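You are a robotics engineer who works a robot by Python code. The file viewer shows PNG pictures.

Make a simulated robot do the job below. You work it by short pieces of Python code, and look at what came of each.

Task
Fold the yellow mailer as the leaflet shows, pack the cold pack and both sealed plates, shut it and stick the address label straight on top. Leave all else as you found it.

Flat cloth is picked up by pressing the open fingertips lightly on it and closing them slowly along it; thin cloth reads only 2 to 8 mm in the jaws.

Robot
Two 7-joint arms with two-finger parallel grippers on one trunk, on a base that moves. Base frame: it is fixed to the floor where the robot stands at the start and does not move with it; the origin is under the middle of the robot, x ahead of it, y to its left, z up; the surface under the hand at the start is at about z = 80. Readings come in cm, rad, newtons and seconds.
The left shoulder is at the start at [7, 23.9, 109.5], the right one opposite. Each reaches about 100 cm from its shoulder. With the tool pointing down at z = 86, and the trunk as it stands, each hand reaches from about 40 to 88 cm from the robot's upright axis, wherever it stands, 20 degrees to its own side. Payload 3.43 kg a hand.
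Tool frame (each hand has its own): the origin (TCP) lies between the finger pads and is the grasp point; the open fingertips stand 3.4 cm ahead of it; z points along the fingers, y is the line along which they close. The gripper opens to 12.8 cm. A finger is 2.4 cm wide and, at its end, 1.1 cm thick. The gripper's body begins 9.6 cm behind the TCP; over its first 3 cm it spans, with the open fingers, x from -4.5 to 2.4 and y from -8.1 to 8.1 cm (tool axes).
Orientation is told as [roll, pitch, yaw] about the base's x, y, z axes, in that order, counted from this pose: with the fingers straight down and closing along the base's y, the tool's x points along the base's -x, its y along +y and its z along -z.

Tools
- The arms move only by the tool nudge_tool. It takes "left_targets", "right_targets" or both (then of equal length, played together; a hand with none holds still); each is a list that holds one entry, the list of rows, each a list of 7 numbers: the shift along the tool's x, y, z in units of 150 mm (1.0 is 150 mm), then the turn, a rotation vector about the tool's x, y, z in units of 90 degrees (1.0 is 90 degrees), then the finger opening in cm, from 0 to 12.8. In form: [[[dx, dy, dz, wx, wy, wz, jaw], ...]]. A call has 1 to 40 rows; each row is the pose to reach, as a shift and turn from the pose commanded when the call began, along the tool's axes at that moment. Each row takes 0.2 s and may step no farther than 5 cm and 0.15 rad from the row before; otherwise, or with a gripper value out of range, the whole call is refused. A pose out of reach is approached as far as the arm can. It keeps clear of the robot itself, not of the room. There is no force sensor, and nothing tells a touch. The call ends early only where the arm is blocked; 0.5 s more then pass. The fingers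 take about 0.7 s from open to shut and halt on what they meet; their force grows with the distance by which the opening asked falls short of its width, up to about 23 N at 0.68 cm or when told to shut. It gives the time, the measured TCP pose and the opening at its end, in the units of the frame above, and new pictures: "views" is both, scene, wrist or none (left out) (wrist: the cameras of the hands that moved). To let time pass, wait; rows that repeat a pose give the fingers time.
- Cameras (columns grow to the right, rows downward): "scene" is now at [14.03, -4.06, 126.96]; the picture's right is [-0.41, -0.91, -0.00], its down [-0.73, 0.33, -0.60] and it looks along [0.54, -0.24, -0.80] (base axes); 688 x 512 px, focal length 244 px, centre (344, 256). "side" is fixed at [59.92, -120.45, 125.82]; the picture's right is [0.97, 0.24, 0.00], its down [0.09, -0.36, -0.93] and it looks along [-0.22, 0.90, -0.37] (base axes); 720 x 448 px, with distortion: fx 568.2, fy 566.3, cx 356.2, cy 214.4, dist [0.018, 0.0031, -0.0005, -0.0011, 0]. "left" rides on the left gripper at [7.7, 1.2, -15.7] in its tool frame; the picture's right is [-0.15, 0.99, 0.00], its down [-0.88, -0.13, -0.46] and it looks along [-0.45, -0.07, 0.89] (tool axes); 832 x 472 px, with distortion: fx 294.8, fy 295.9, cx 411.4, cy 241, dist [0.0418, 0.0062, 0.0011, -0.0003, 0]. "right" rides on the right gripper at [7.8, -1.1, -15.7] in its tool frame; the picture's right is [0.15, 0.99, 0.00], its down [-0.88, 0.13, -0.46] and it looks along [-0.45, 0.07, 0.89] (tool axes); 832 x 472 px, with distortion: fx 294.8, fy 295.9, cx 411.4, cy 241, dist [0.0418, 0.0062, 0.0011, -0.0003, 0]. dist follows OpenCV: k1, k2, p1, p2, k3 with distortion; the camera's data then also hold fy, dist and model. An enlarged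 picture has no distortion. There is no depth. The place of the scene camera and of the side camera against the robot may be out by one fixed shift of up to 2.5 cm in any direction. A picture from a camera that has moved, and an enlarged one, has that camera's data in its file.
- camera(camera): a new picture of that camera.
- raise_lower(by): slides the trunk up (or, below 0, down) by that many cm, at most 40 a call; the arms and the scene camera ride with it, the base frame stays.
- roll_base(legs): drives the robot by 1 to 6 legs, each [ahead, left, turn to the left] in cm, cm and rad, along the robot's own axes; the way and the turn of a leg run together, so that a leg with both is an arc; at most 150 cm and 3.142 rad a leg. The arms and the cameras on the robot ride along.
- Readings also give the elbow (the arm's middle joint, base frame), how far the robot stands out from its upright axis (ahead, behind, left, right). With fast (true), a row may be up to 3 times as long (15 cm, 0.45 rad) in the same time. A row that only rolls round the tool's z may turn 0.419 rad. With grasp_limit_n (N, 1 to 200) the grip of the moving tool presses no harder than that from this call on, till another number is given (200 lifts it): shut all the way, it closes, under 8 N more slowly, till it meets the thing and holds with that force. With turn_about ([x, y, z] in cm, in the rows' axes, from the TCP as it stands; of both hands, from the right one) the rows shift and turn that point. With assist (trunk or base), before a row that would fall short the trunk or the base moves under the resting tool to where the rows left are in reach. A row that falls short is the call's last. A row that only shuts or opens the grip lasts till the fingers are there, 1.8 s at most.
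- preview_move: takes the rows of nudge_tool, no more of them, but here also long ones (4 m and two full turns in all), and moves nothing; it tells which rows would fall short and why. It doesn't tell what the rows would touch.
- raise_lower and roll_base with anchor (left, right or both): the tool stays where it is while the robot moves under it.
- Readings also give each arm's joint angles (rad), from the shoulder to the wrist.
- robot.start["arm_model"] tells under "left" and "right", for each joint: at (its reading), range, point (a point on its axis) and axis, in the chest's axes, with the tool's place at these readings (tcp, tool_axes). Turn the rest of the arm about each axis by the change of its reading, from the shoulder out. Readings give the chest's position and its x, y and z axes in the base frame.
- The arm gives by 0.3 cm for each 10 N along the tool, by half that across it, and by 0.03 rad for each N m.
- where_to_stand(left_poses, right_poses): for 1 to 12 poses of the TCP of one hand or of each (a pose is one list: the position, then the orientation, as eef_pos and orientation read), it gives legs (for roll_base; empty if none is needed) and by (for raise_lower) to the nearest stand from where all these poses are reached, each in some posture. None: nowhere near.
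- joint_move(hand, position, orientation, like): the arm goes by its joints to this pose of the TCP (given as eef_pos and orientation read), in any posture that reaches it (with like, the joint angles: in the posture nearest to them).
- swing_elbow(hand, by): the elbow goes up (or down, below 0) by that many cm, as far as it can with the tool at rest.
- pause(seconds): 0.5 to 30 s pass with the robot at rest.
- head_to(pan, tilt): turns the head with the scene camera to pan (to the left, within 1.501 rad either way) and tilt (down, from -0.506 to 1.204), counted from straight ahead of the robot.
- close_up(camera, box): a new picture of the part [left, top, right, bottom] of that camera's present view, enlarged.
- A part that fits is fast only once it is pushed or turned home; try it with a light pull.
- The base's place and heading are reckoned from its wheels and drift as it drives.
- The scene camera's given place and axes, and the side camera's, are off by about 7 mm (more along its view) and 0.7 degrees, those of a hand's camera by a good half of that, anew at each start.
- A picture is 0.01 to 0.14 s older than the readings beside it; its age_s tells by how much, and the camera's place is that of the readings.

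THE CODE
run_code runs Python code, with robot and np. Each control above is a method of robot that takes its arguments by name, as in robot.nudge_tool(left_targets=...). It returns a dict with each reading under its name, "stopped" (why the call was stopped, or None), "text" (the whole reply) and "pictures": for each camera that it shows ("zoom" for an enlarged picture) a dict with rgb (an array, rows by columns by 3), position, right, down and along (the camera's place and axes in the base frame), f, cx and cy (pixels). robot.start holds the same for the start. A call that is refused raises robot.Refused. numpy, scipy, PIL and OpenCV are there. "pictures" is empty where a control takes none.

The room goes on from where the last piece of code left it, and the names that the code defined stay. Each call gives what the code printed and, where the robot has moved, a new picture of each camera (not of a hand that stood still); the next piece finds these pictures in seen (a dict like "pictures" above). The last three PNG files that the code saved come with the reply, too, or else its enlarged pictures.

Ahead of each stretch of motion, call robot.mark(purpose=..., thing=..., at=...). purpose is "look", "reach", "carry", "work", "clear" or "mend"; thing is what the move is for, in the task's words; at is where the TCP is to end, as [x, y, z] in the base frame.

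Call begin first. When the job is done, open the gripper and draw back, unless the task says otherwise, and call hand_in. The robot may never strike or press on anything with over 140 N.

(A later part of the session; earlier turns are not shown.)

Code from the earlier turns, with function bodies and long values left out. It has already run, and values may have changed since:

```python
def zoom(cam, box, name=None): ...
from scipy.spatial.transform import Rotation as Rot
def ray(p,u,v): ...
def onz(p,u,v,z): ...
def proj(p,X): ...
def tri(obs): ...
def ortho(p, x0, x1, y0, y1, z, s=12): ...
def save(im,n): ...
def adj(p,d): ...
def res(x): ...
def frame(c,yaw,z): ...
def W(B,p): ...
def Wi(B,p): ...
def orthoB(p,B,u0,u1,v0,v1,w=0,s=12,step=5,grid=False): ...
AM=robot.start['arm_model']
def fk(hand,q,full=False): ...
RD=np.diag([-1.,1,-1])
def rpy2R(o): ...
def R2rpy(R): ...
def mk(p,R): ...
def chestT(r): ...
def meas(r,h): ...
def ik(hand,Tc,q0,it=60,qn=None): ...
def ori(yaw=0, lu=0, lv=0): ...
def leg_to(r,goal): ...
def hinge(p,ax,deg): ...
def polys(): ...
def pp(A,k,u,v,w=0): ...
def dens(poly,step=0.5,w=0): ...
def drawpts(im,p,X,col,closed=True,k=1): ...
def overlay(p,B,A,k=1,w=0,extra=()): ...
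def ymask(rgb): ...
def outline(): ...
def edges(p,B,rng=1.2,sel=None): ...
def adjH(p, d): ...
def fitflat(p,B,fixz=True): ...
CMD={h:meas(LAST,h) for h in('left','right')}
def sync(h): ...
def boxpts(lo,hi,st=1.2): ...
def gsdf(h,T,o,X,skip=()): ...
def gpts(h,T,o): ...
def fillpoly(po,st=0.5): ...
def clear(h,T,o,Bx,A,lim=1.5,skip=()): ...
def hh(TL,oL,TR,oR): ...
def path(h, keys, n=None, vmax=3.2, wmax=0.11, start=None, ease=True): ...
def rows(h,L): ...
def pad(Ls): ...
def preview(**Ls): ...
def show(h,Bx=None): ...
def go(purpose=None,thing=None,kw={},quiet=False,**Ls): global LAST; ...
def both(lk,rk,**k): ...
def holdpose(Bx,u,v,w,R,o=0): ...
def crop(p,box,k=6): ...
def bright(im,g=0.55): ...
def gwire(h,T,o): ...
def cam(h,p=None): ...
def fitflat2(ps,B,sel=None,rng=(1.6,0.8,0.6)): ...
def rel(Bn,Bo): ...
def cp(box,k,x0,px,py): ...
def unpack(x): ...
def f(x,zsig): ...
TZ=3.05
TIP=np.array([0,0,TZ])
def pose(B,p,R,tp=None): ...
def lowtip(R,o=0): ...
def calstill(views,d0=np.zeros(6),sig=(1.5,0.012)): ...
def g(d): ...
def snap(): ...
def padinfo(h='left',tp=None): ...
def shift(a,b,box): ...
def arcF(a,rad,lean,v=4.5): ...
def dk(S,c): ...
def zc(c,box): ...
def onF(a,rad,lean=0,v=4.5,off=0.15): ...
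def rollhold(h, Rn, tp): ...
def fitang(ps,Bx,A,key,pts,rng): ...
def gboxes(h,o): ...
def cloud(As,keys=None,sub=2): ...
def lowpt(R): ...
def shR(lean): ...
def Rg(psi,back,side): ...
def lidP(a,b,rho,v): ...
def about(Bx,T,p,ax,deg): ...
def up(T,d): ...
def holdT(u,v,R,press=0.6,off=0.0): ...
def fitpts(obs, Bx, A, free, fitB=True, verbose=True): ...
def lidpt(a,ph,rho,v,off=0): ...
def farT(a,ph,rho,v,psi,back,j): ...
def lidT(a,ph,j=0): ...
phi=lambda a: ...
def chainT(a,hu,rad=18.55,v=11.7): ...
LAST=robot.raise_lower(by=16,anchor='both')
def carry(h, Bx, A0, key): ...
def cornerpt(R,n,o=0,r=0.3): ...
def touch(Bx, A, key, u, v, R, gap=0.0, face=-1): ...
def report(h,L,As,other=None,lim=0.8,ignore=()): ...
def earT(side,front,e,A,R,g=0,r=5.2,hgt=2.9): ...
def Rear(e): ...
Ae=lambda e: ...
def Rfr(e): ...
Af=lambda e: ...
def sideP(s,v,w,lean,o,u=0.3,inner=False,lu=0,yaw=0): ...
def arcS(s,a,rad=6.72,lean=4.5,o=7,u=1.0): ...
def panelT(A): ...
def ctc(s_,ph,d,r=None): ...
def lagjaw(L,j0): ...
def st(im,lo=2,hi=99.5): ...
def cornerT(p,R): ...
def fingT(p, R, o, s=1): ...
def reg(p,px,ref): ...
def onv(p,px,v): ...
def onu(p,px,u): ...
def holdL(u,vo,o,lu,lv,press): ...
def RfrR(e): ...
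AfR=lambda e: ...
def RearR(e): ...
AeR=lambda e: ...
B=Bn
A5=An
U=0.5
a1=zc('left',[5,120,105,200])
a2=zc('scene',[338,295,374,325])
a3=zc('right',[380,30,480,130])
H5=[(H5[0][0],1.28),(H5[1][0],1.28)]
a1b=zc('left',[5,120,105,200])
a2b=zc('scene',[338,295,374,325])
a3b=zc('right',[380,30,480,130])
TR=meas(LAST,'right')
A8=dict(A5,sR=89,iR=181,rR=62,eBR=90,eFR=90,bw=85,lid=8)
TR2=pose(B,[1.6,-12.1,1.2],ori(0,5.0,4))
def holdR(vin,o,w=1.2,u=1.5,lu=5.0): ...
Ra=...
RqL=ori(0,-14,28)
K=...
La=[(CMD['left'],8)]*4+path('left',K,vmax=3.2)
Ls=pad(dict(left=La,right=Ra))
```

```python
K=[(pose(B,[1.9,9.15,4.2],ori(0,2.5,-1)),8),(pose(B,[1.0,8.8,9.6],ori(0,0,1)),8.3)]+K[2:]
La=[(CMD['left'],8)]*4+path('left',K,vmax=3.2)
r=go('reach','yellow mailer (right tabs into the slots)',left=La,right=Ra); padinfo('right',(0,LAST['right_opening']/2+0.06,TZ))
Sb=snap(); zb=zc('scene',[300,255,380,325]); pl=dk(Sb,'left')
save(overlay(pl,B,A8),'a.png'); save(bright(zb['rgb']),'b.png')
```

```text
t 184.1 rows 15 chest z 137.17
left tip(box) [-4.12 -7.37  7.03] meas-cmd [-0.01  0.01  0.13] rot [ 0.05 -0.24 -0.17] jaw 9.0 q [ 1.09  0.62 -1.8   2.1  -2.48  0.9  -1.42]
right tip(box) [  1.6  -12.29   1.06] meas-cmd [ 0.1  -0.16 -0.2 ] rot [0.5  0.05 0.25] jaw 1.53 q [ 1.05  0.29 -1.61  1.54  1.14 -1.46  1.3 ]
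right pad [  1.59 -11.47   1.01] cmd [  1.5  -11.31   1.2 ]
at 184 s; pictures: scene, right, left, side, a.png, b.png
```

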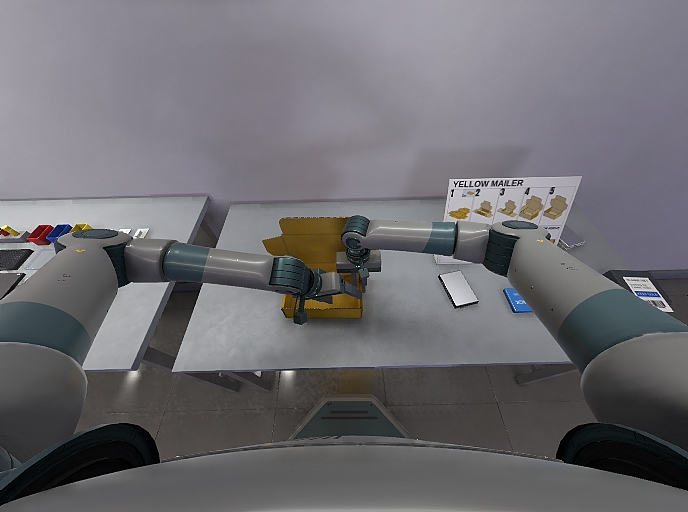

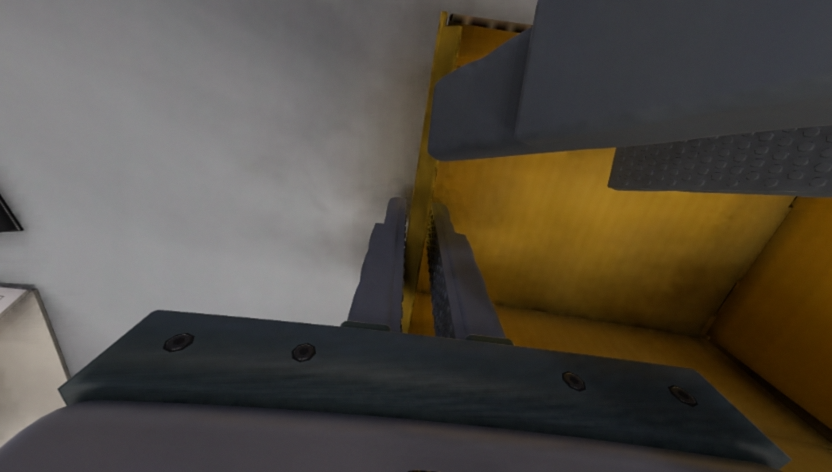

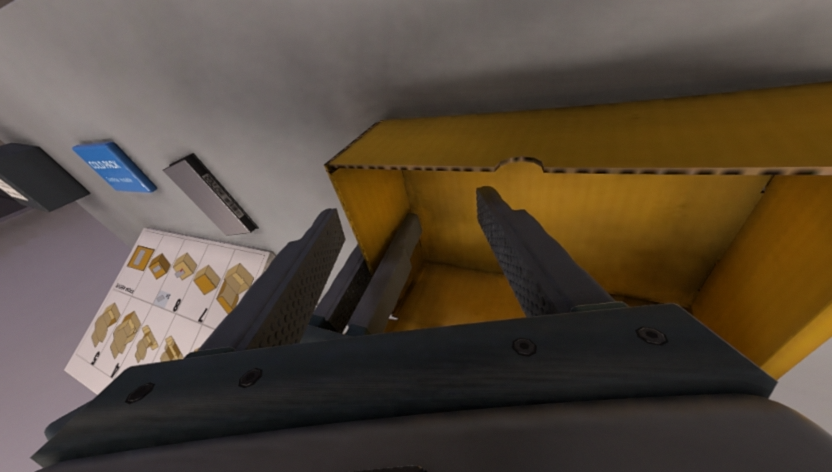

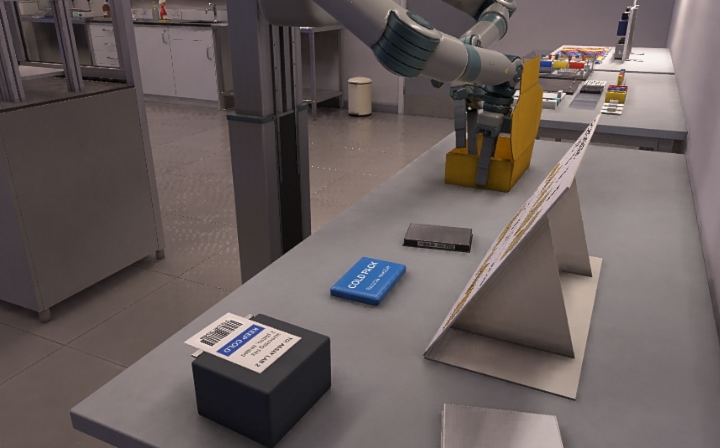

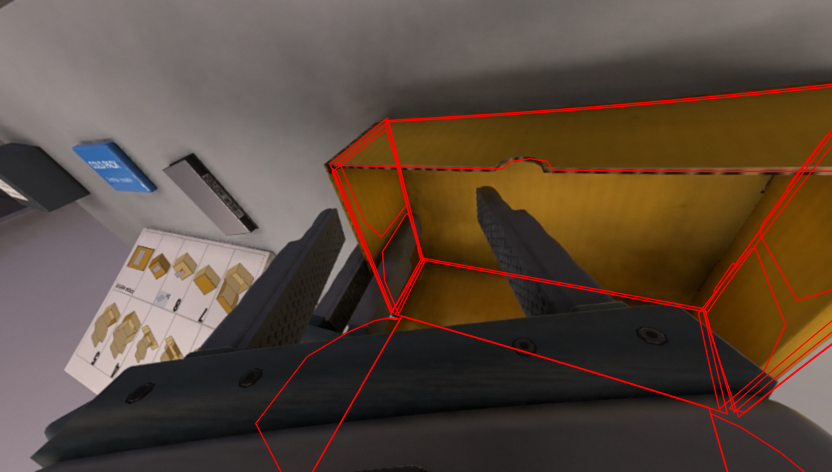

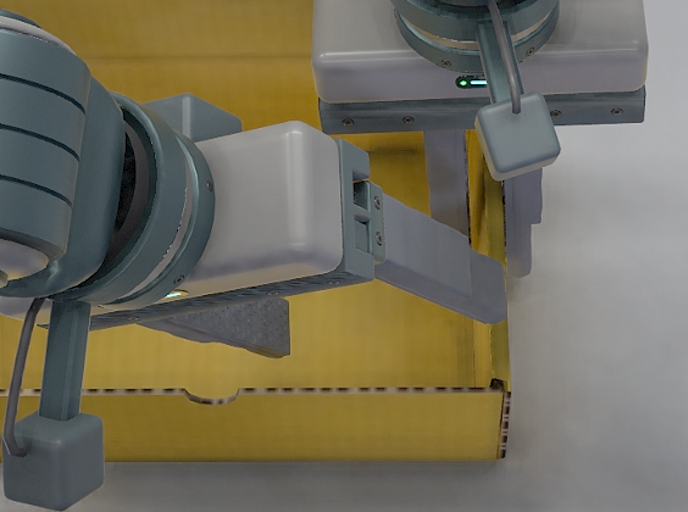

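```python
t0=zc('left',[325,145,445,215])
L=[(fingT([-5.3,v,w],RqL,9,-1),9) for v,w in((-11.75,8.1),(-11.77,7.55),(-11.75,7.05),(-11.68,6.6),(-11.58,6.25),(-11.52,6.05),(-11.52,6.05))]
r=go('work','yellow mailer (right tabs into the slots)',left=L); show('right')
t1=zc('left',[315,150,435,220]); zb=zc('scene',[338,295,374,325])
save(np.vstack([st(t0['rgb']),st(t1['rgb'])]),'a.png'); save(np.hstack([st(a2b['rgb']),st(zb['rgb'])]),'b.png')
```

```text
t 185.9 rows 7 chest z 137.15
left tip(box) [-4.09 -7.49  5.24] meas-cmd [ 0.01 -0.2   1.19] rot [-2.96 -0.42 -0.21] jaw 9.23 q [ 1.05  0.63 -1.81  2.06 -2.52  0.8  -1.43]
right tip(box) [  1.5  -12.4    1.13] meas-cmd [-0.   -0.27 -0.13] rot [0.5  0.05 0.25] jaw 1.52 q [ 1.05  0.29 -1.61  1.54  1.14 -1.46  1.29]
at 186 s; pictures: scene, left, side, a.png, b.png
```

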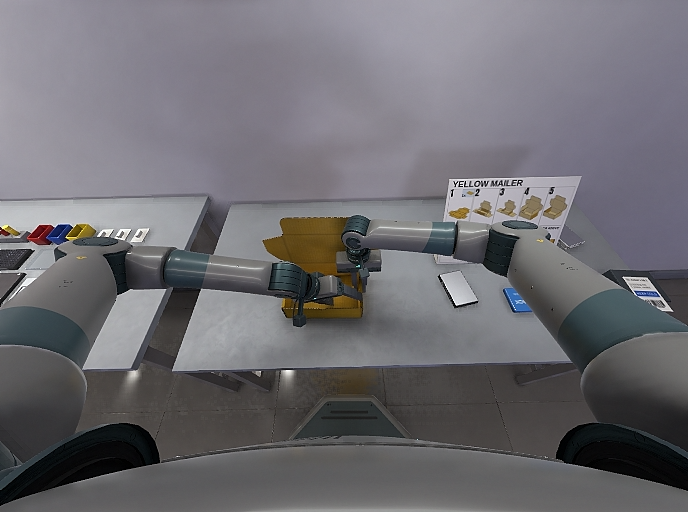

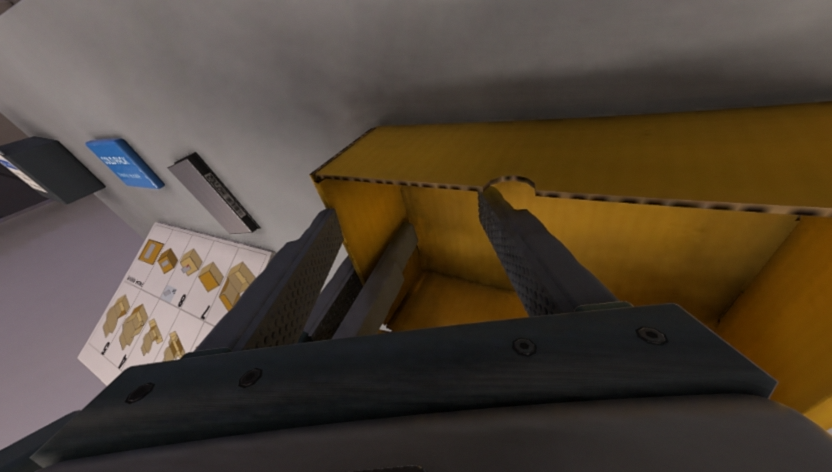

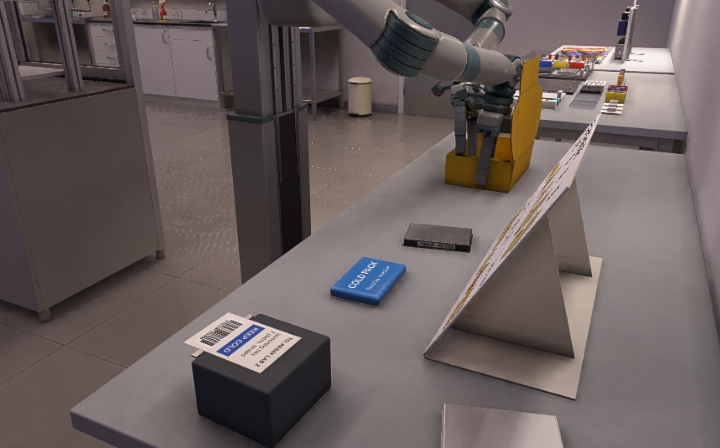

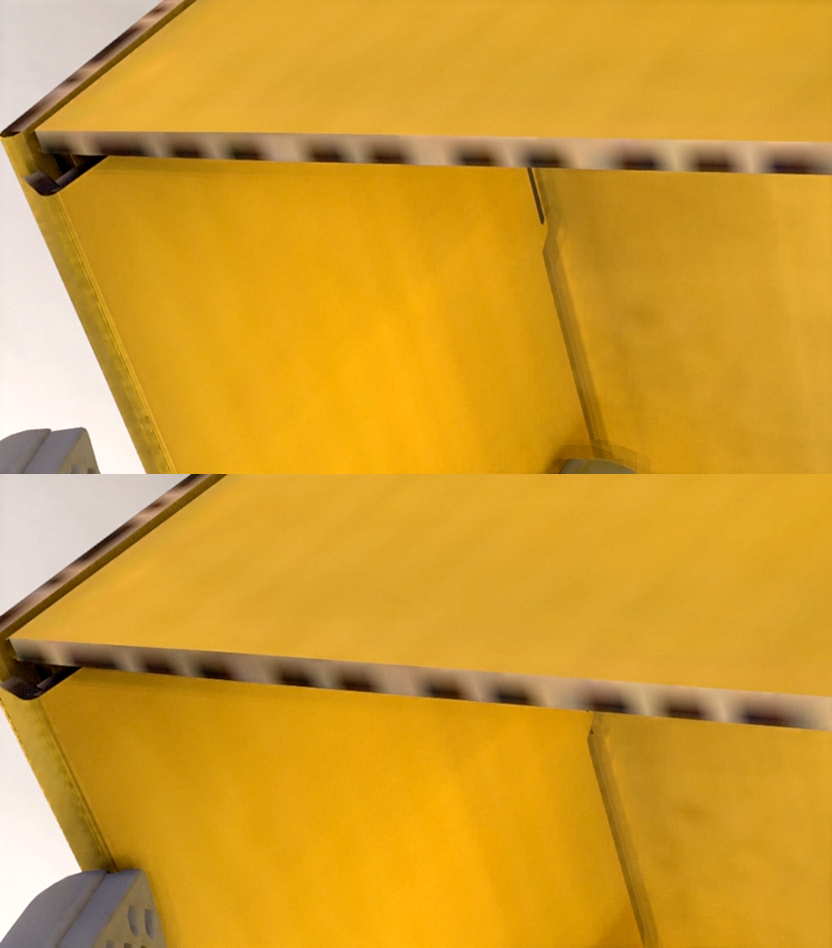

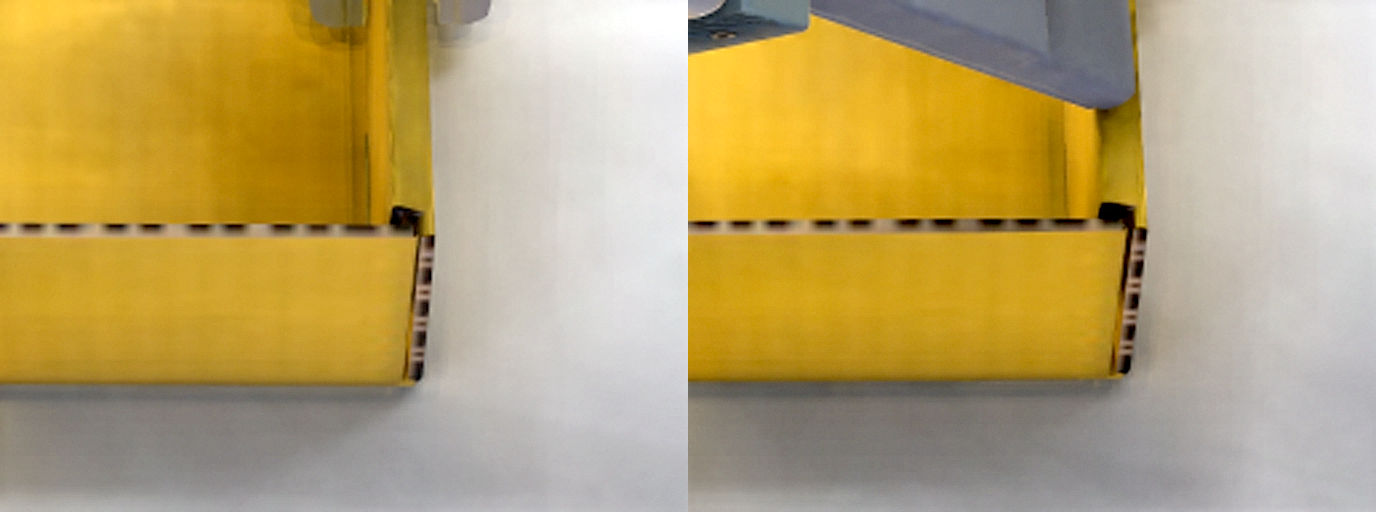

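```python
TR0=CMD['right'].copy()
def shv(T,dv,dw=0,du=0): T=T.copy(); T[:3,3]+=B[:3,:3]@np.array([du,dv,dw]); return T
Lr=[(TR0,1.48),(shv(TR0,-0.12),1.1),(shv(TR0,-0.25),1.1),(shv(TR0,-0.33),1.1),(shv(TR0,-0.33),1.1)]
Ll=[(fingT([-5.3,v,w],RqL,9,-1),9) for v,w in((-11.65,6.65),(-11.72,6.85),(-11.72,6.85),(-11.72,6.85),(-11.72,6.85))]
r=go('work','yellow mailer (right tabs into the slots)',right=Lr,left=Ll)
t2=zc('left',[315,150,435,220]); zb2=zc('scene',[338,295,374,325])
save(np.vstack([st(t1['rgb']),st(t2['rgb'])]),'a.png'); save(np.hstack([st(zb['rgb']),st(zb2['rgb'])]),'b.png')
```

```text
t 188.2 rows 5 chest z 137.23
right tip(box) [  1.59 -12.51   1.27] meas-cmd [ 0.09 -0.05  0.02] rot [ 1.42  0.11 -0.06] jaw 1.09 q [ 1.05  0.3  -1.6   1.55  1.14 -1.45  1.29]
left tip(box) [-4.09 -7.66  5.33] meas-cmd [ 0.01 -0.16  0.47] rot [-1.39 -0.44  0.02] jaw 9.07 q [ 1.06  0.62 -1.81  2.07 -2.52  0.85 -1.42]
at 188 s; pictures: scene, right, side, a.png, b.png
```

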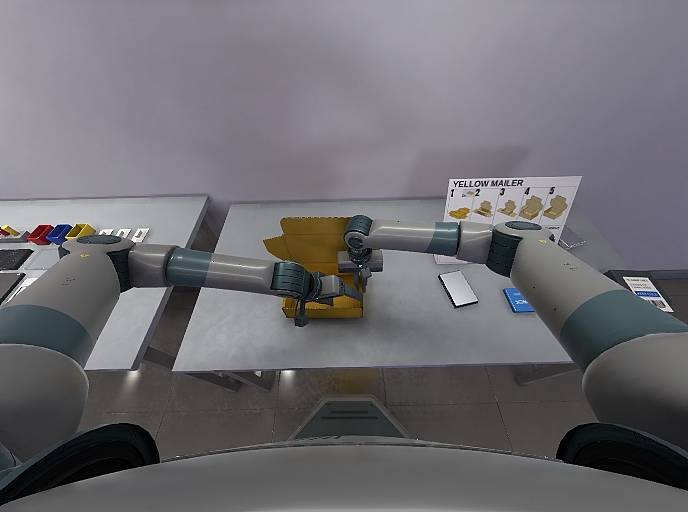

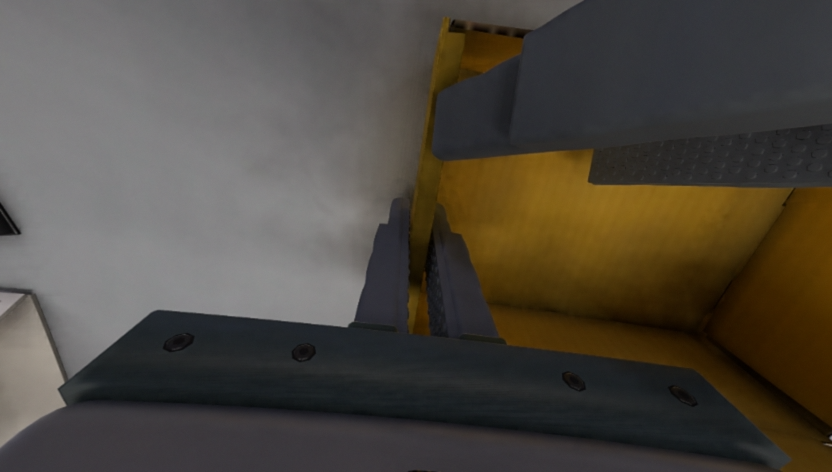

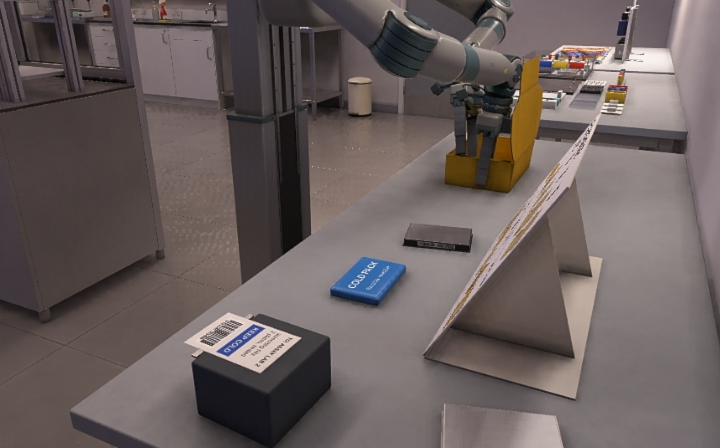

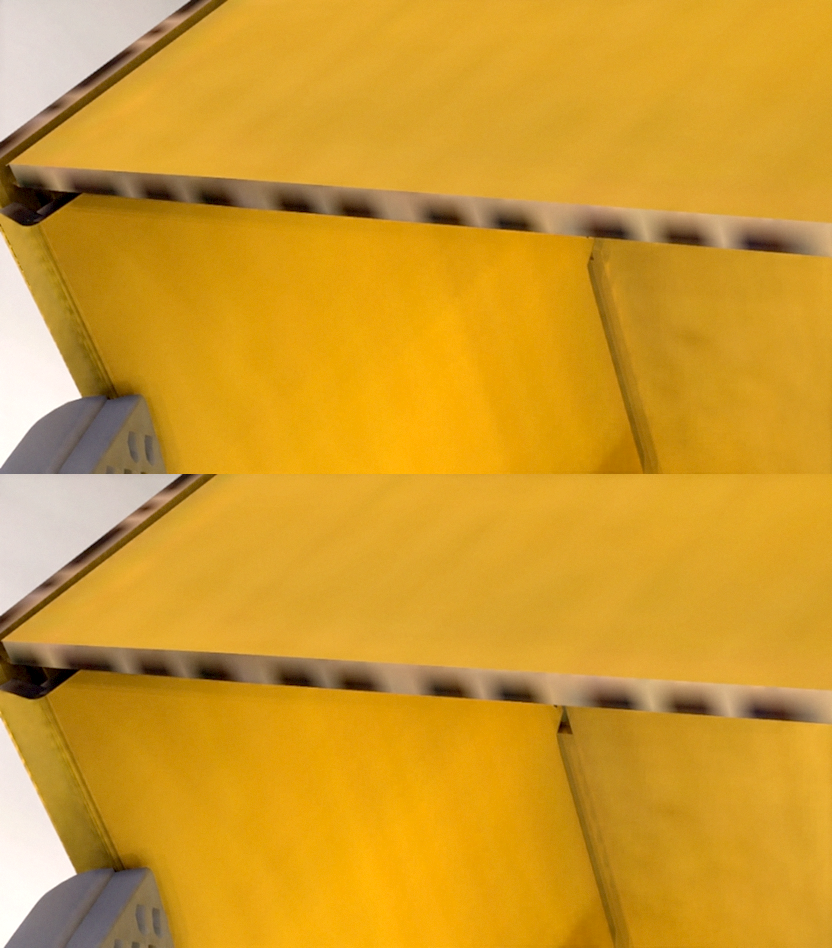

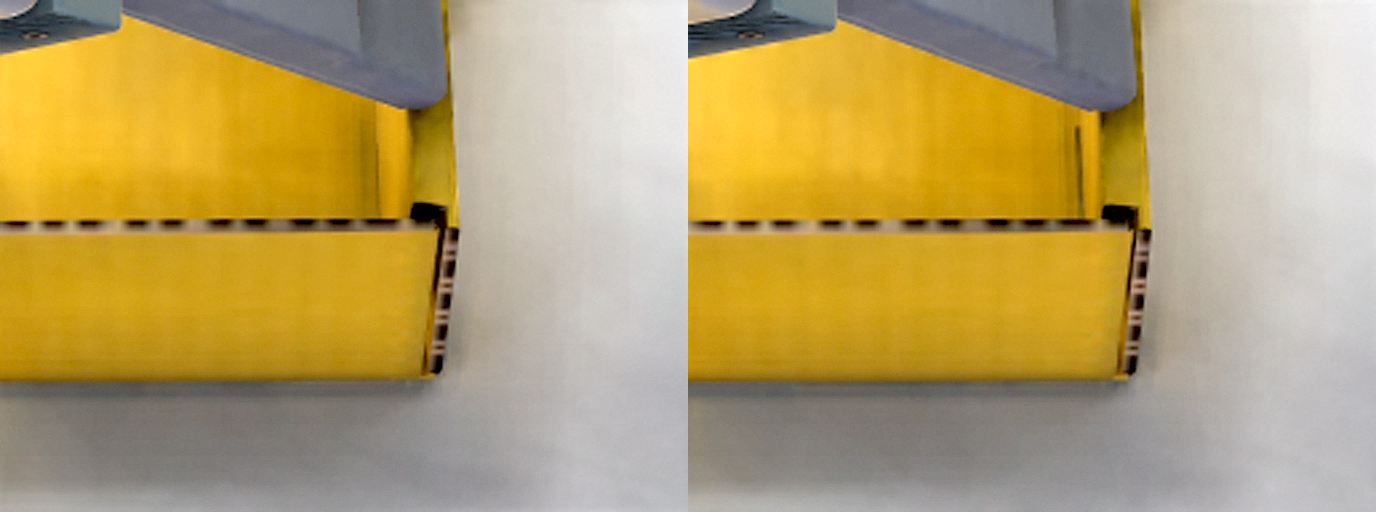

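```python
TR1=shv(TR0,-0.33)
Lr=[(TR1,1.5),(TR1,1.5),(TR1,1.5),(TR1,2.0),(TR1,2.5),(TR1,2.5),(TR1,2.5),(TR1,2.5),(TR1,2.5),(TR1,2.5)]
Ll=[(fingT([-5.3,v,w],RqL,9,-1),9) for v,w in((-11.7,6.5),(-11.62,6.2),(-11.58,6.05),(-11.58,6.05),(-11.6,6.05),(-11.68,6.5),(-11.78,7.0),(-11.82,7.5),(-11.82,8.1),(-11.8,8.9))]
r=go('work','yellow mailer (right tabs into the slots)',right=Lr,left=Ll)
t3=zc('left',[322,145,442,215]); zb3=zc('scene',[338,295,374,325]); t4=zc('left',[385,160,430,200])
save(np.vstack([st(t3['rgb']),st(t4['rgb'])]),'a.png'); save(np.hstack([st(zb2['rgb']),st(zb3['rgb'])]),'b.png')
```

```text
t 190.8 rows 10 chest z 137.16
right tip(box) [  1.62 -12.6    1.24] meas-cmd [ 0.12 -0.14 -0.02] rot [ 0.22  0.23 -0.01] jaw 2.47 q [ 1.05  0.29 -1.6   1.54  1.14 -1.47  1.3 ]
left tip(box) [-4.08 -7.65  6.93] meas-cmd [ 0.02 -0.07  0.02] rot [-0.16 -0.43  0.01] jaw 9.01 q [ 1.09  0.61 -1.8   2.1  -2.49  0.9  -1.41]
at 191 s; pictures: scene, right, left, side, a.png, b.png
```

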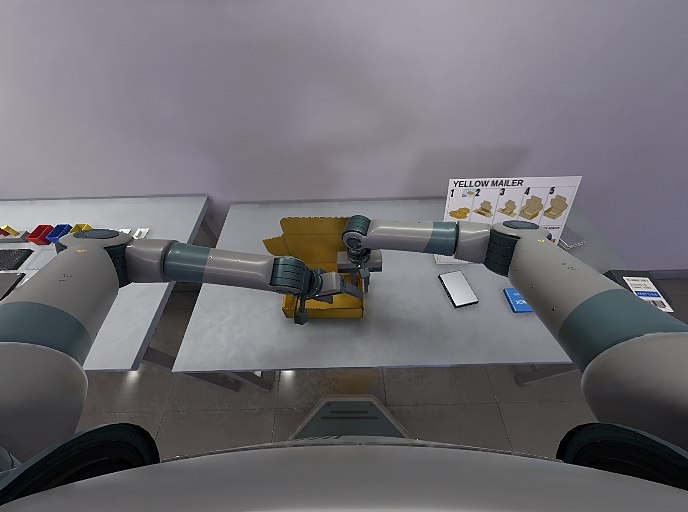

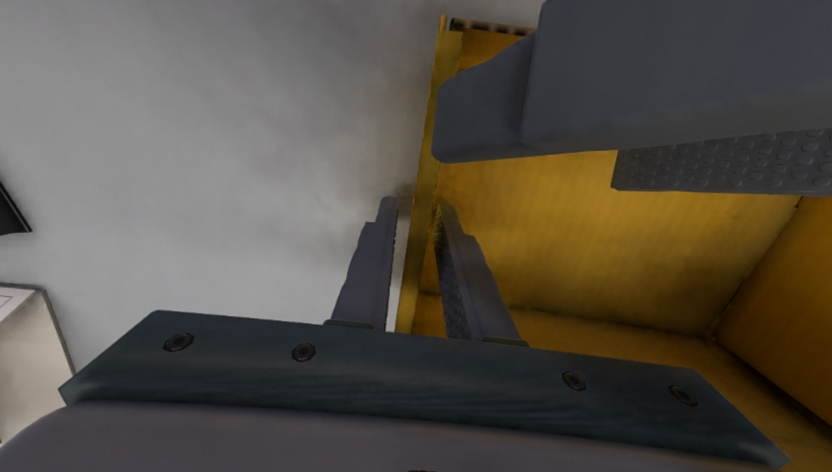

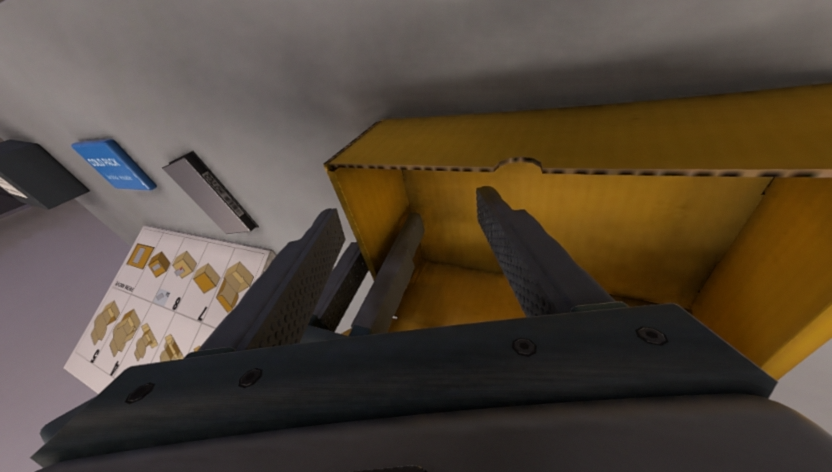

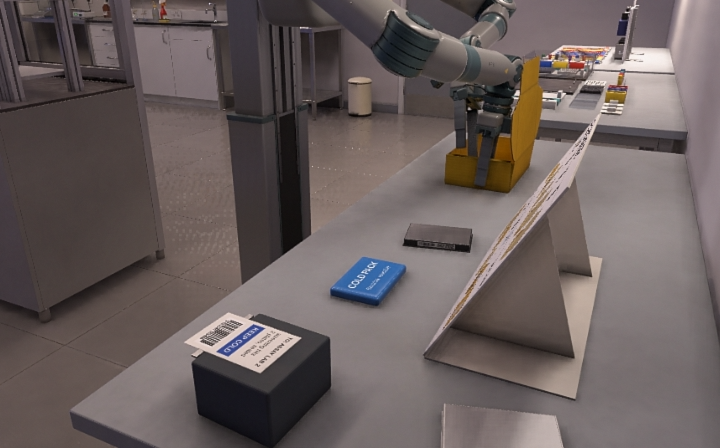

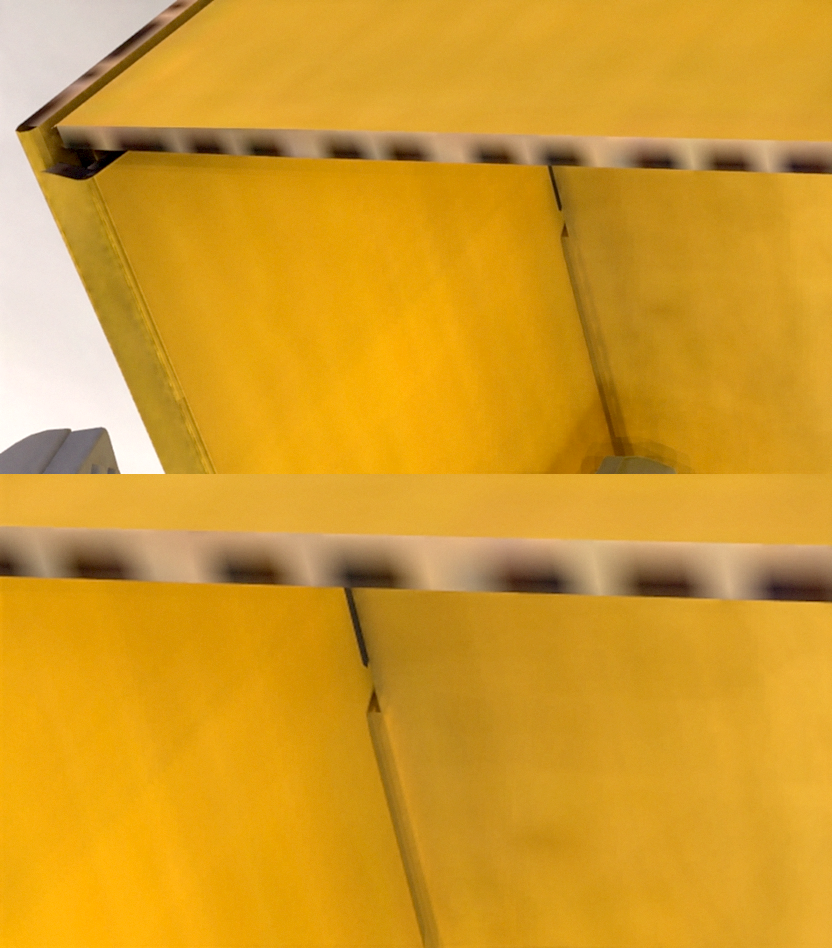

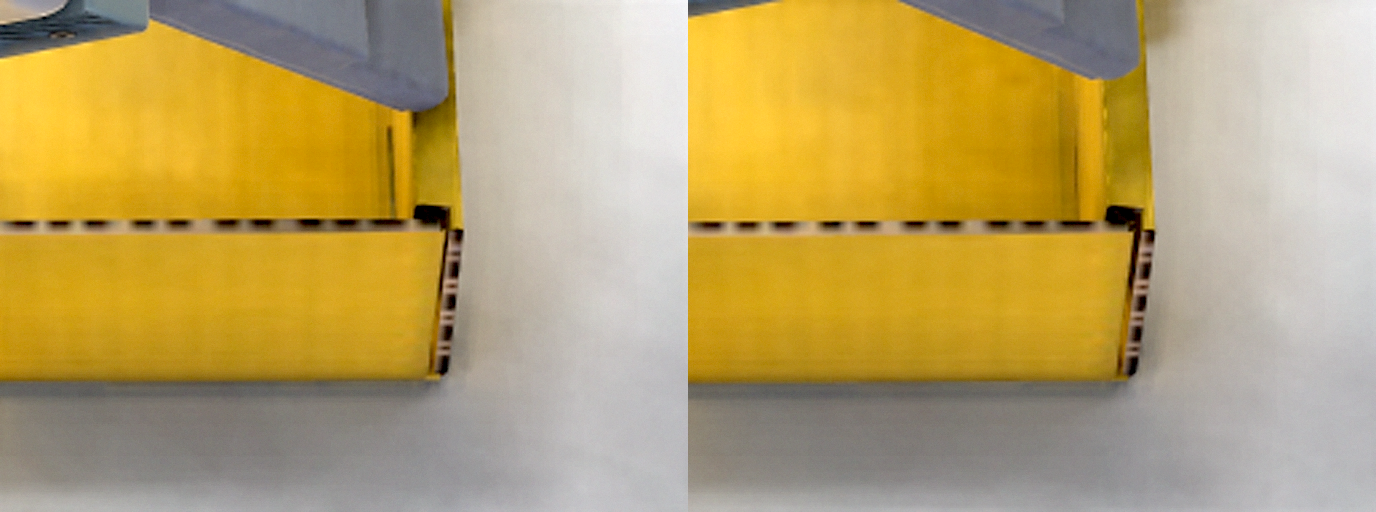

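```python
zA=zc('scene',[425,250,570,330]); zB_=zc('side',[310,205,490,315]); zC=zc('side',[400,370,600,448]); zD=zc('scene',[540,210,688,325])
save(np.vstack([zA['rgb'],zD['rgb']]),'a.png'); save(zB_['rgb'],'b.png'); save(zC['rgb'],'c.png')
```

```text
at 191 s; pictures: a.png, b.png, c.png
```

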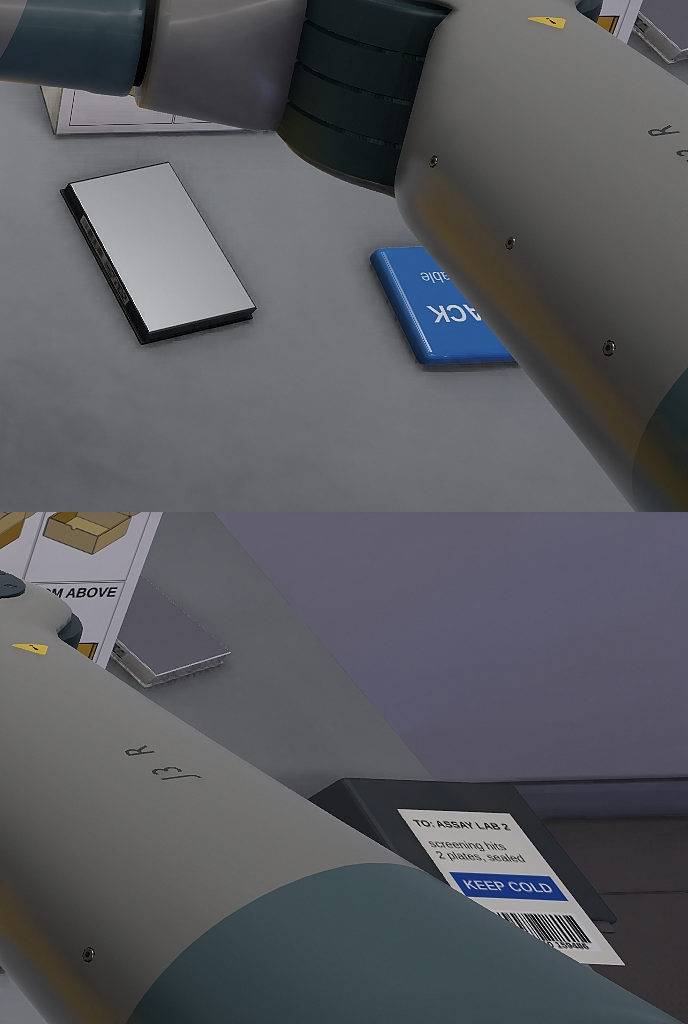

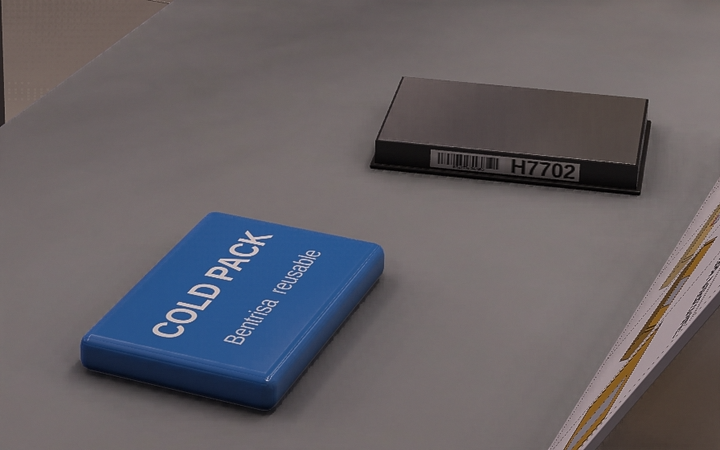

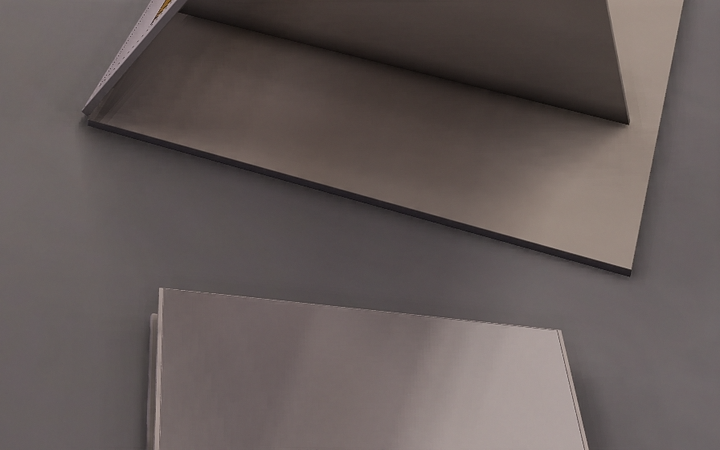

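```python
Z0=B[2,3]-0.3
def quad(p,pts,z):
    X=np.array([onz(p,*q,z) for q in pts]); e=np.diff(np.vstack([X,X[:1]]),axis=0)
    print(np.round(X[:,:2],2).tolist(),'c',X.mean(0)[:2],'len',np.linalg.norm(e,axis=1),'dir',np.degrees(np.arctan2(e[:,1],e[:,0]))); return X
P1a=quad(zA,[(70,184),(168,162),(256,306),(150,333)],Z0+1.44)
P1b=quad(zB_,[(648,99),(637,165),(377,139),(403,77)],Z0+1.44)
CPb=quad(zB_,[(386,245),(271,385),(78,342),(211,210)],Z0+1.7)
print('cold scene',onz(zA,372,249,Z0+1.7),onz(zA,424,357,Z0+1.7))
print('plate2 side',onz(zC,160,288,Z0+1.44),onz(zC,561,330,Z0+1.44),'scene',onz(zD,152,676-512,Z0+1.44),onz(zD,230,651-512,Z0+1.44))
X,e=tri([(zA,70,184),(zB_,648,99)]); print(X,e)
def pl_(T): return [float(x) for x in np.r_[T[:3,3],R2rpy(T[:3,:3])]]
def Tdown(x,y,z,yawdeg): return mk([x,y,z],Rot.from_euler('z',yawdeg,degrees=True).as_matrix()@RD)
yb=np.degrees(np.arctan2(B[1,0],B[0,0])); print(yb,B[:3,3])
Tbox=pose(B,[0,-1.5,3],ori(90))
Tb2=pose(B,[0,-1.5,14],ori(90))
for nm,ps in(('all',[Tdown(62.5,-70.5,84,5),Tdown(41,-40,84,77),Tdown(50,-18.8,84,0),Tbox,Tb2]),('plate2',[Tdown(62.5,-70.5,84,5),Tdown(62.5,-70.5,95,5)]),('near',[Tdown(41,-40,84,77),Tdown(50,-18.8,84,0),Tbox,Tb2])):
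    r_=robot.where_to_stand(right_poses=[pl_(T) for T in ps]); print(nm,r_['text'])
```

```text
[[56.69, -14.62], [56.71, -22.6], [44.61, -22.63], [44.52, -14.56]] c [ 50.63 -18.6 ] len [ 7.98 12.1   8.07 12.17] dir [ -89.84 -179.86   90.68   -0.27]
[[56.91, -14.38], [56.84, -22.37], [44.59, -22.23], [44.63, -14.35]] c [ 50.74 -18.33] len [ 7.99 12.25  7.88 12.28] dir [-90.5  179.36  89.68  -0.13]
[[46.85, -33.66], [44.44, -46.31], [36.31, -44.82], [38.74, -32.06]] c [ 41.58 -39.21] len [12.88  8.26 12.99  8.27] dir [-100.79  169.61   79.24  -11.13]
cold scene [ 46.54 -32.78  82.07] [ 38.56 -31.31  82.07]
plate2 side [ 56.63 -67.05  81.81] [ 68.93 -66.07  81.81] scene [ 56.55 -66.95  81.81] [ 57.26 -75.42  81.81]
[ 56.8  -14.6   81.85] [0.12 0.12]
-13.64335730403676 [59.15 26.85 80.67]
all legs: [[30.0, -22.5, 0.0], [0.0, 0.0, 0.262]]
by: 0.0
plate2 legs: [[30.0, -30.0, 0.0]]
by: 0.0
near legs: []
by: -20.0
at 191 s; pictures: scene, side
```

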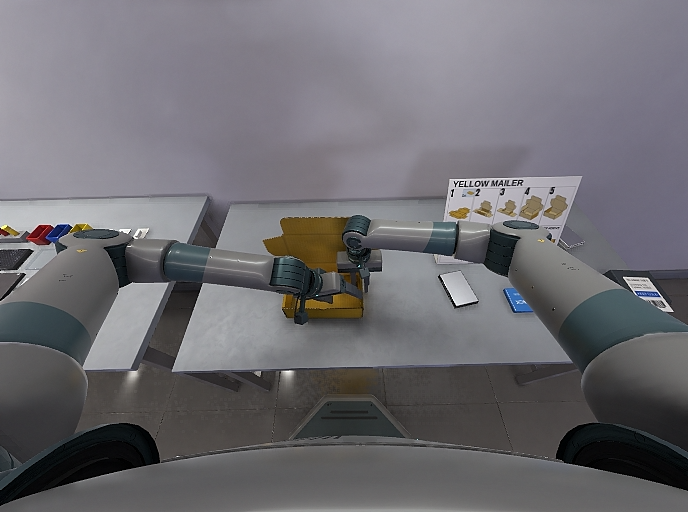

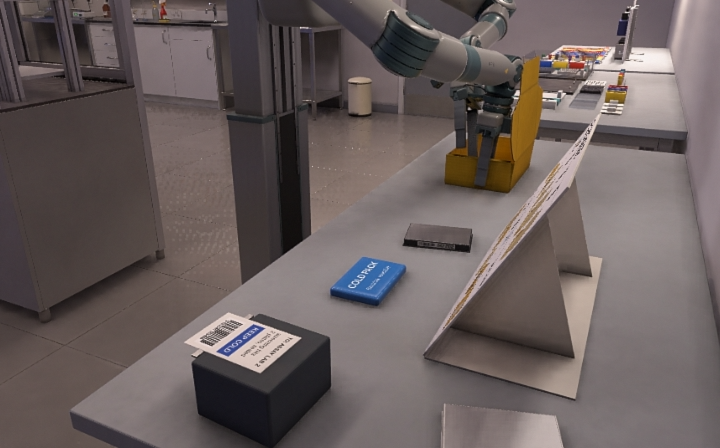

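```python
x0,y0,h0=LAST['robot x, y, heading']; Cnow=chestT(LAST); Crel=np.linalg.inv(frame([x0,y0],h0,0))@Cnow
def chestAt(x,y,h,dz=0): return up(frame([x,y],h,0)@Crel,dz)
def reach(hand,T,C,q0=None):
    q0=np.array(LAST[hand+'_joint angles']) if q0 is None else q0
    q,e1,e2=ik(hand,np.linalg.inv(C)@T,q0,it=80); rg=np.array(AM[hand]['range']); m=np.minimum(q-rg[:,0],rg[:,1]-q)
    return q,round(float(e1),1),round(float(m.min()),2),int(m.argmin())+1
print(W(Cnow,AM['right']['point'][1]),W(Cnow,AM['left']['point'][1]))
PS=dict(cold77=Tdown(41.5,-39,83.5,79),coldm=Tdown(41.5,-39,83.5,-101),p1=Tdown(50.65,-18.55,83.5,0),p2=Tdown(63.1,-70.6,83.5,4.6),box90=pose(B,[0,-1.5,0.3],ori(90)),box90h=pose(B,[0,-1.5,11],ori(90)),box0=pose(B,[0,-1.5,0.3],ori(0)),boxm90=pose(B,[0,-1.5,0.3],ori(-90)))
for st_ in((x0,y0,h0,0),(x0,y0,h0,-8),(x0,y0,h0,-15),(9,2,-0.22,-8),(9,2,-0.22,-18),(12,-3,-0.1,-18),(3,-15,-0.25,-8),(3,-15,-0.25,-15)):
    C=chestAt(*st_); print(st_,{k:reach('right',T,C)[1:] for k,T in PS.items()})
```

```text
[  8.61   5.58 137.26] [ 19.64  52.18 137.13]
(7.17, 30.08, -0.236, 0) {'cold77': (0.0, 1.02, 3), 'coldm': (0.0, 0.96, 6), 'p1': (0.0, 0.84, 6), 'p2': (22.7, 0.02, 4), 'box90': (0.0, 0.5, 2), 'box90h': (0.0, 0.53, 2), 'box0': (0.0, 0.51, 2), 'boxm90': (0.0, 0.2, 6)}
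(7.17, 30.08, -0.236, -8) {'cold77': (0.0, 0.9, 6), 'coldm': (0.0, 0.84, 6), 'p1': (0.0, 0.72, 4), 'p2': (19.8, 0.02, 4), 'box90': (0.0, 0.52, 2), 'box90h': (0.0, 0.53, 2), 'box0': (0.0, 0.53, 2), 'boxm90': (0.0, 0.12, 6)}
(7.17, 30.08, -0.236, -15) {'cold77': (0.0, 0.76, 6), 'coldm': (0.0, 0.72, 6), 'p1': (0.0, 0.63, 4), 'p2': (17.2, 0.09, 4), 'box90': (0.0, 0.53, 2), 'box90h': (0.0, 0.54, 2), 'box0': (0.0, 0.53, 2), 'boxm90': (0.0, 0.03, 7)}
(9, 2, -0.22, -8) {'cold77': (0.0, 0.31, 4), 'coldm': (0.0, 0.31, 4), 'p1': (0.0, 0.46, 4), 'p2': (0.0, 0.64, 4), 'box90': (9.4, 0.02, 2), 'box90h': (7.7, 0.02, 2), 'box0': (9.4, 0.02, 2), 'boxm90': (11.0, 0.02, 2)}
(9, 2, -0.22, -18) {'cold77': (0.0, 0.18, 4), 'coldm': (0.0, 0.17, 4), 'p1': (0.0, 0.33, 4), 'p2': (0.0, 0.6, 6), 'box90': (7.8, 0.02, 2), 'box90h': (7.2, 0.02, 2), 'box0': (7.8, 0.02, 2), 'boxm90': (11.2, 0.02, 2)}
(12, -3, -0.1, -18) {'cold77': (2.0, 0.02, 4), 'coldm': (1.8, 0.02, 4), 'p1': (0.0, 0.18, 4), 'p2': (0.0, 0.64, 6), 'box90': (6.4, 0.02, 2), 'box90h': (5.9, 0.02, 2), 'box0': (6.4, 0.02, 2), 'boxm90': (12.8, 0.02, 2)}
(3, -15, -0.25, -8) {'cold77': (0.0, 0.38, 4), 'coldm': (0.0, 0.18, 6), 'p1': (0.0, 0.51, 2), 'p2': (0.0, 0.71, 6), 'box90': (39.5, 0.02, 2), 'box90h': (41.6, 0.02, 2), 'box0': (42.1, 0.02, 2), 'boxm90': (48.2, 0.02, 2)}
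(3, -15, -0.25, -15) {'cold77': (0.0, 0.28, 4), 'coldm': (0.0, 0.04, 7), 'p1': (0.0, 0.51, 2), 'p2': (0.0, 0.63, 6), 'box90': (41.1, 0.02, 2), 'box90h': (39.9, 0.02, 2), 'box0': (41.2, 0.02, 2), 'boxm90': (44.4, 0.02, 2)}
at 191 s; pictures: none, as the robot has not moved
```

```python
Sb=snap(); pl=dk(Sb,'left'); pr=dk(Sb,'right'); zb=zc('scene',[240,190,440,340]); zs=zc('side',[420,45,570,205])
A9=dict(fw=89,bw=85,lid=7,sL=88,iL=182,rL=88,sR=88,iR=182,rR=85,eBL=90,eFL=90,eBR=90,eFR=90)
Bg=B@frame([0.1,-0.45],0,0)
save(np.vstack([overlay(pl,Bg,A9),overlay(pr,Bg,A9)]),'a.png'); save(overlay(zb,Bg,A9),'b.png'); save(overlay(zs,Bg,A9),'c.png')
```

```text
at 191 s; pictures: a.png, b.png, c.png
```

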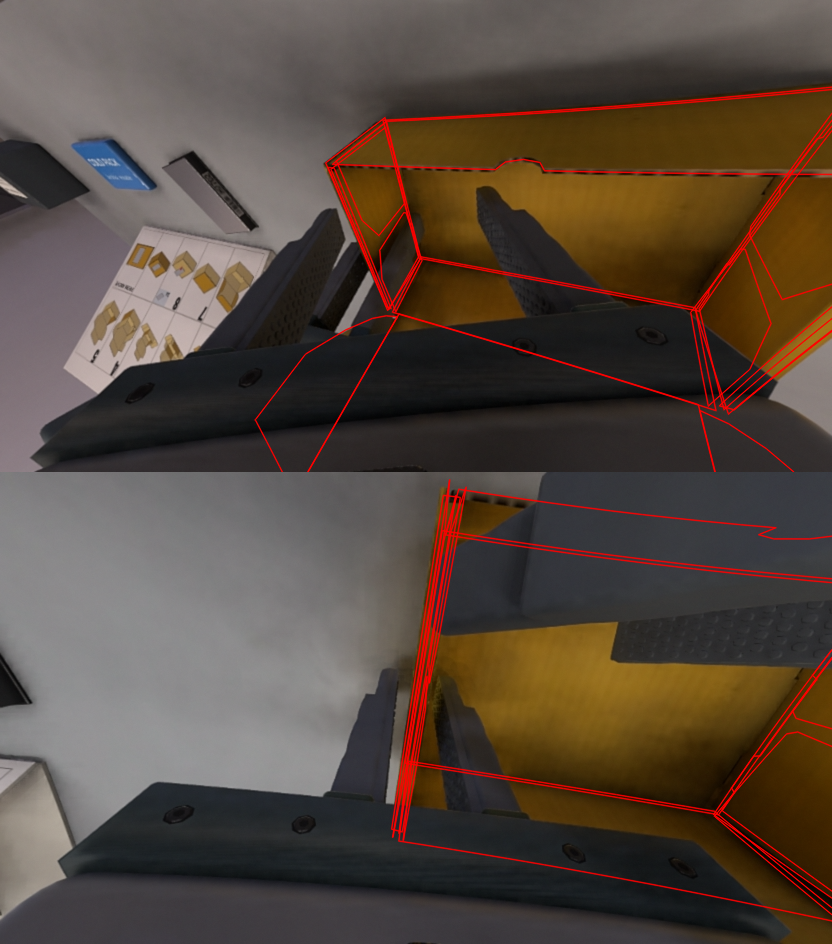

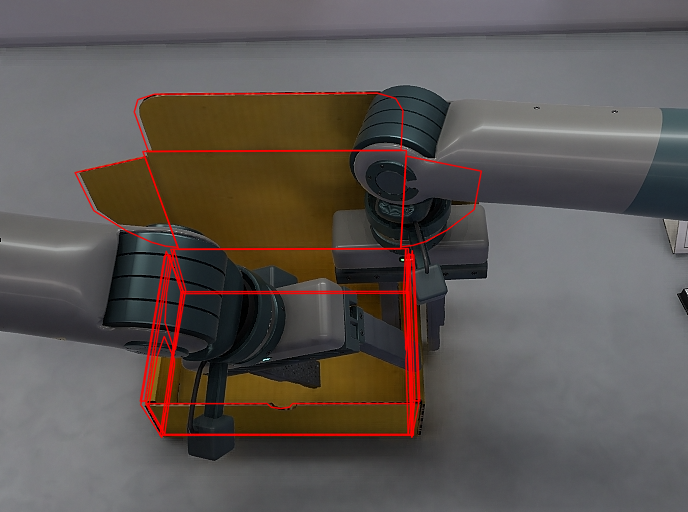

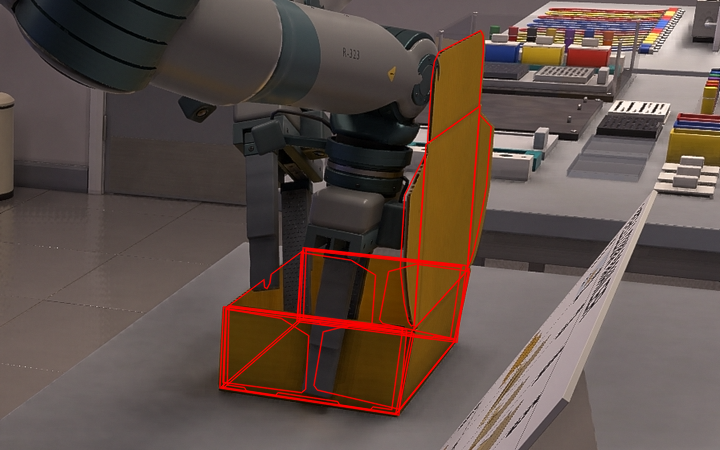

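```python
B=Bg; A9['lid']=6.5; sync('left')
TpropL=pose(B,[9.6,15.2,18.0],ori(90))
K=[(pose(B,[-3.8,-3.5,11.5],ori(5,-12,23)),7.5),(pose(B,[-1.5,7.5,18.5],ori(35,-6,10)),6),(pose(B,[4.8,14.2,23.8],ori(72,-1,2)),5.5),(pose(B,[8.6,15.2,23.0],ori(88)),5),(TpropL,3.0)]
L=path('left',K,vmax=4.0,wmax=0.125); print(len(L))
report('left',L,[A9]*len(L),(meas(LAST,'right'),2.5),lim=1.2)
r_=preview(left=L)
```

```text
18
0 [-4.06 -5.8   8.84] {} leaf  hand 1.8
1 [-3.89 -4.18 10.83] {} leaf  hand 1.9
2 [-3.64 -2.34 12.46] {} leaf  hand 2.4
3 [-3.36 -0.21 13.95] {} leaf  hand 1.5
4 [-3.01  2.1  15.33] {} leaf  hand 2.4
5 [-2.56  4.41 16.6 ] {} leaf  
6 [-1.95  6.49 17.81] {} leaf  
7 [-1.14  8.15 19.01] {} leaf  
8 [-0.18  9.74 20.33] {} leaf  
9 [ 0.89 11.24 21.63] {} leaf  
10 [ 2.06 12.54 22.73] {} leaf  
11 [ 3.33 13.54 23.5 ] {'tuck': (1.11, 'fin')} leaf  
12 [ 4.68 14.16 23.8 ] {'tuck': (0.95, 'fin')} leaf  
13 [ 6.21 14.58 23.7 ] {} leaf  
14 [ 7.7  14.97 23.4 ] {} leaf  
15 [ 8.68 15.22 22.92] {} leaf  
16 [ 9.25 15.26 20.82] {'dL': (0.71, 'tip')} leaf  
17 [ 9.6 15.2 18. ] {'dL': (-0.08, 'tip')} leaf  
every row is in reach
at 191 s; pictures: scene, side
```

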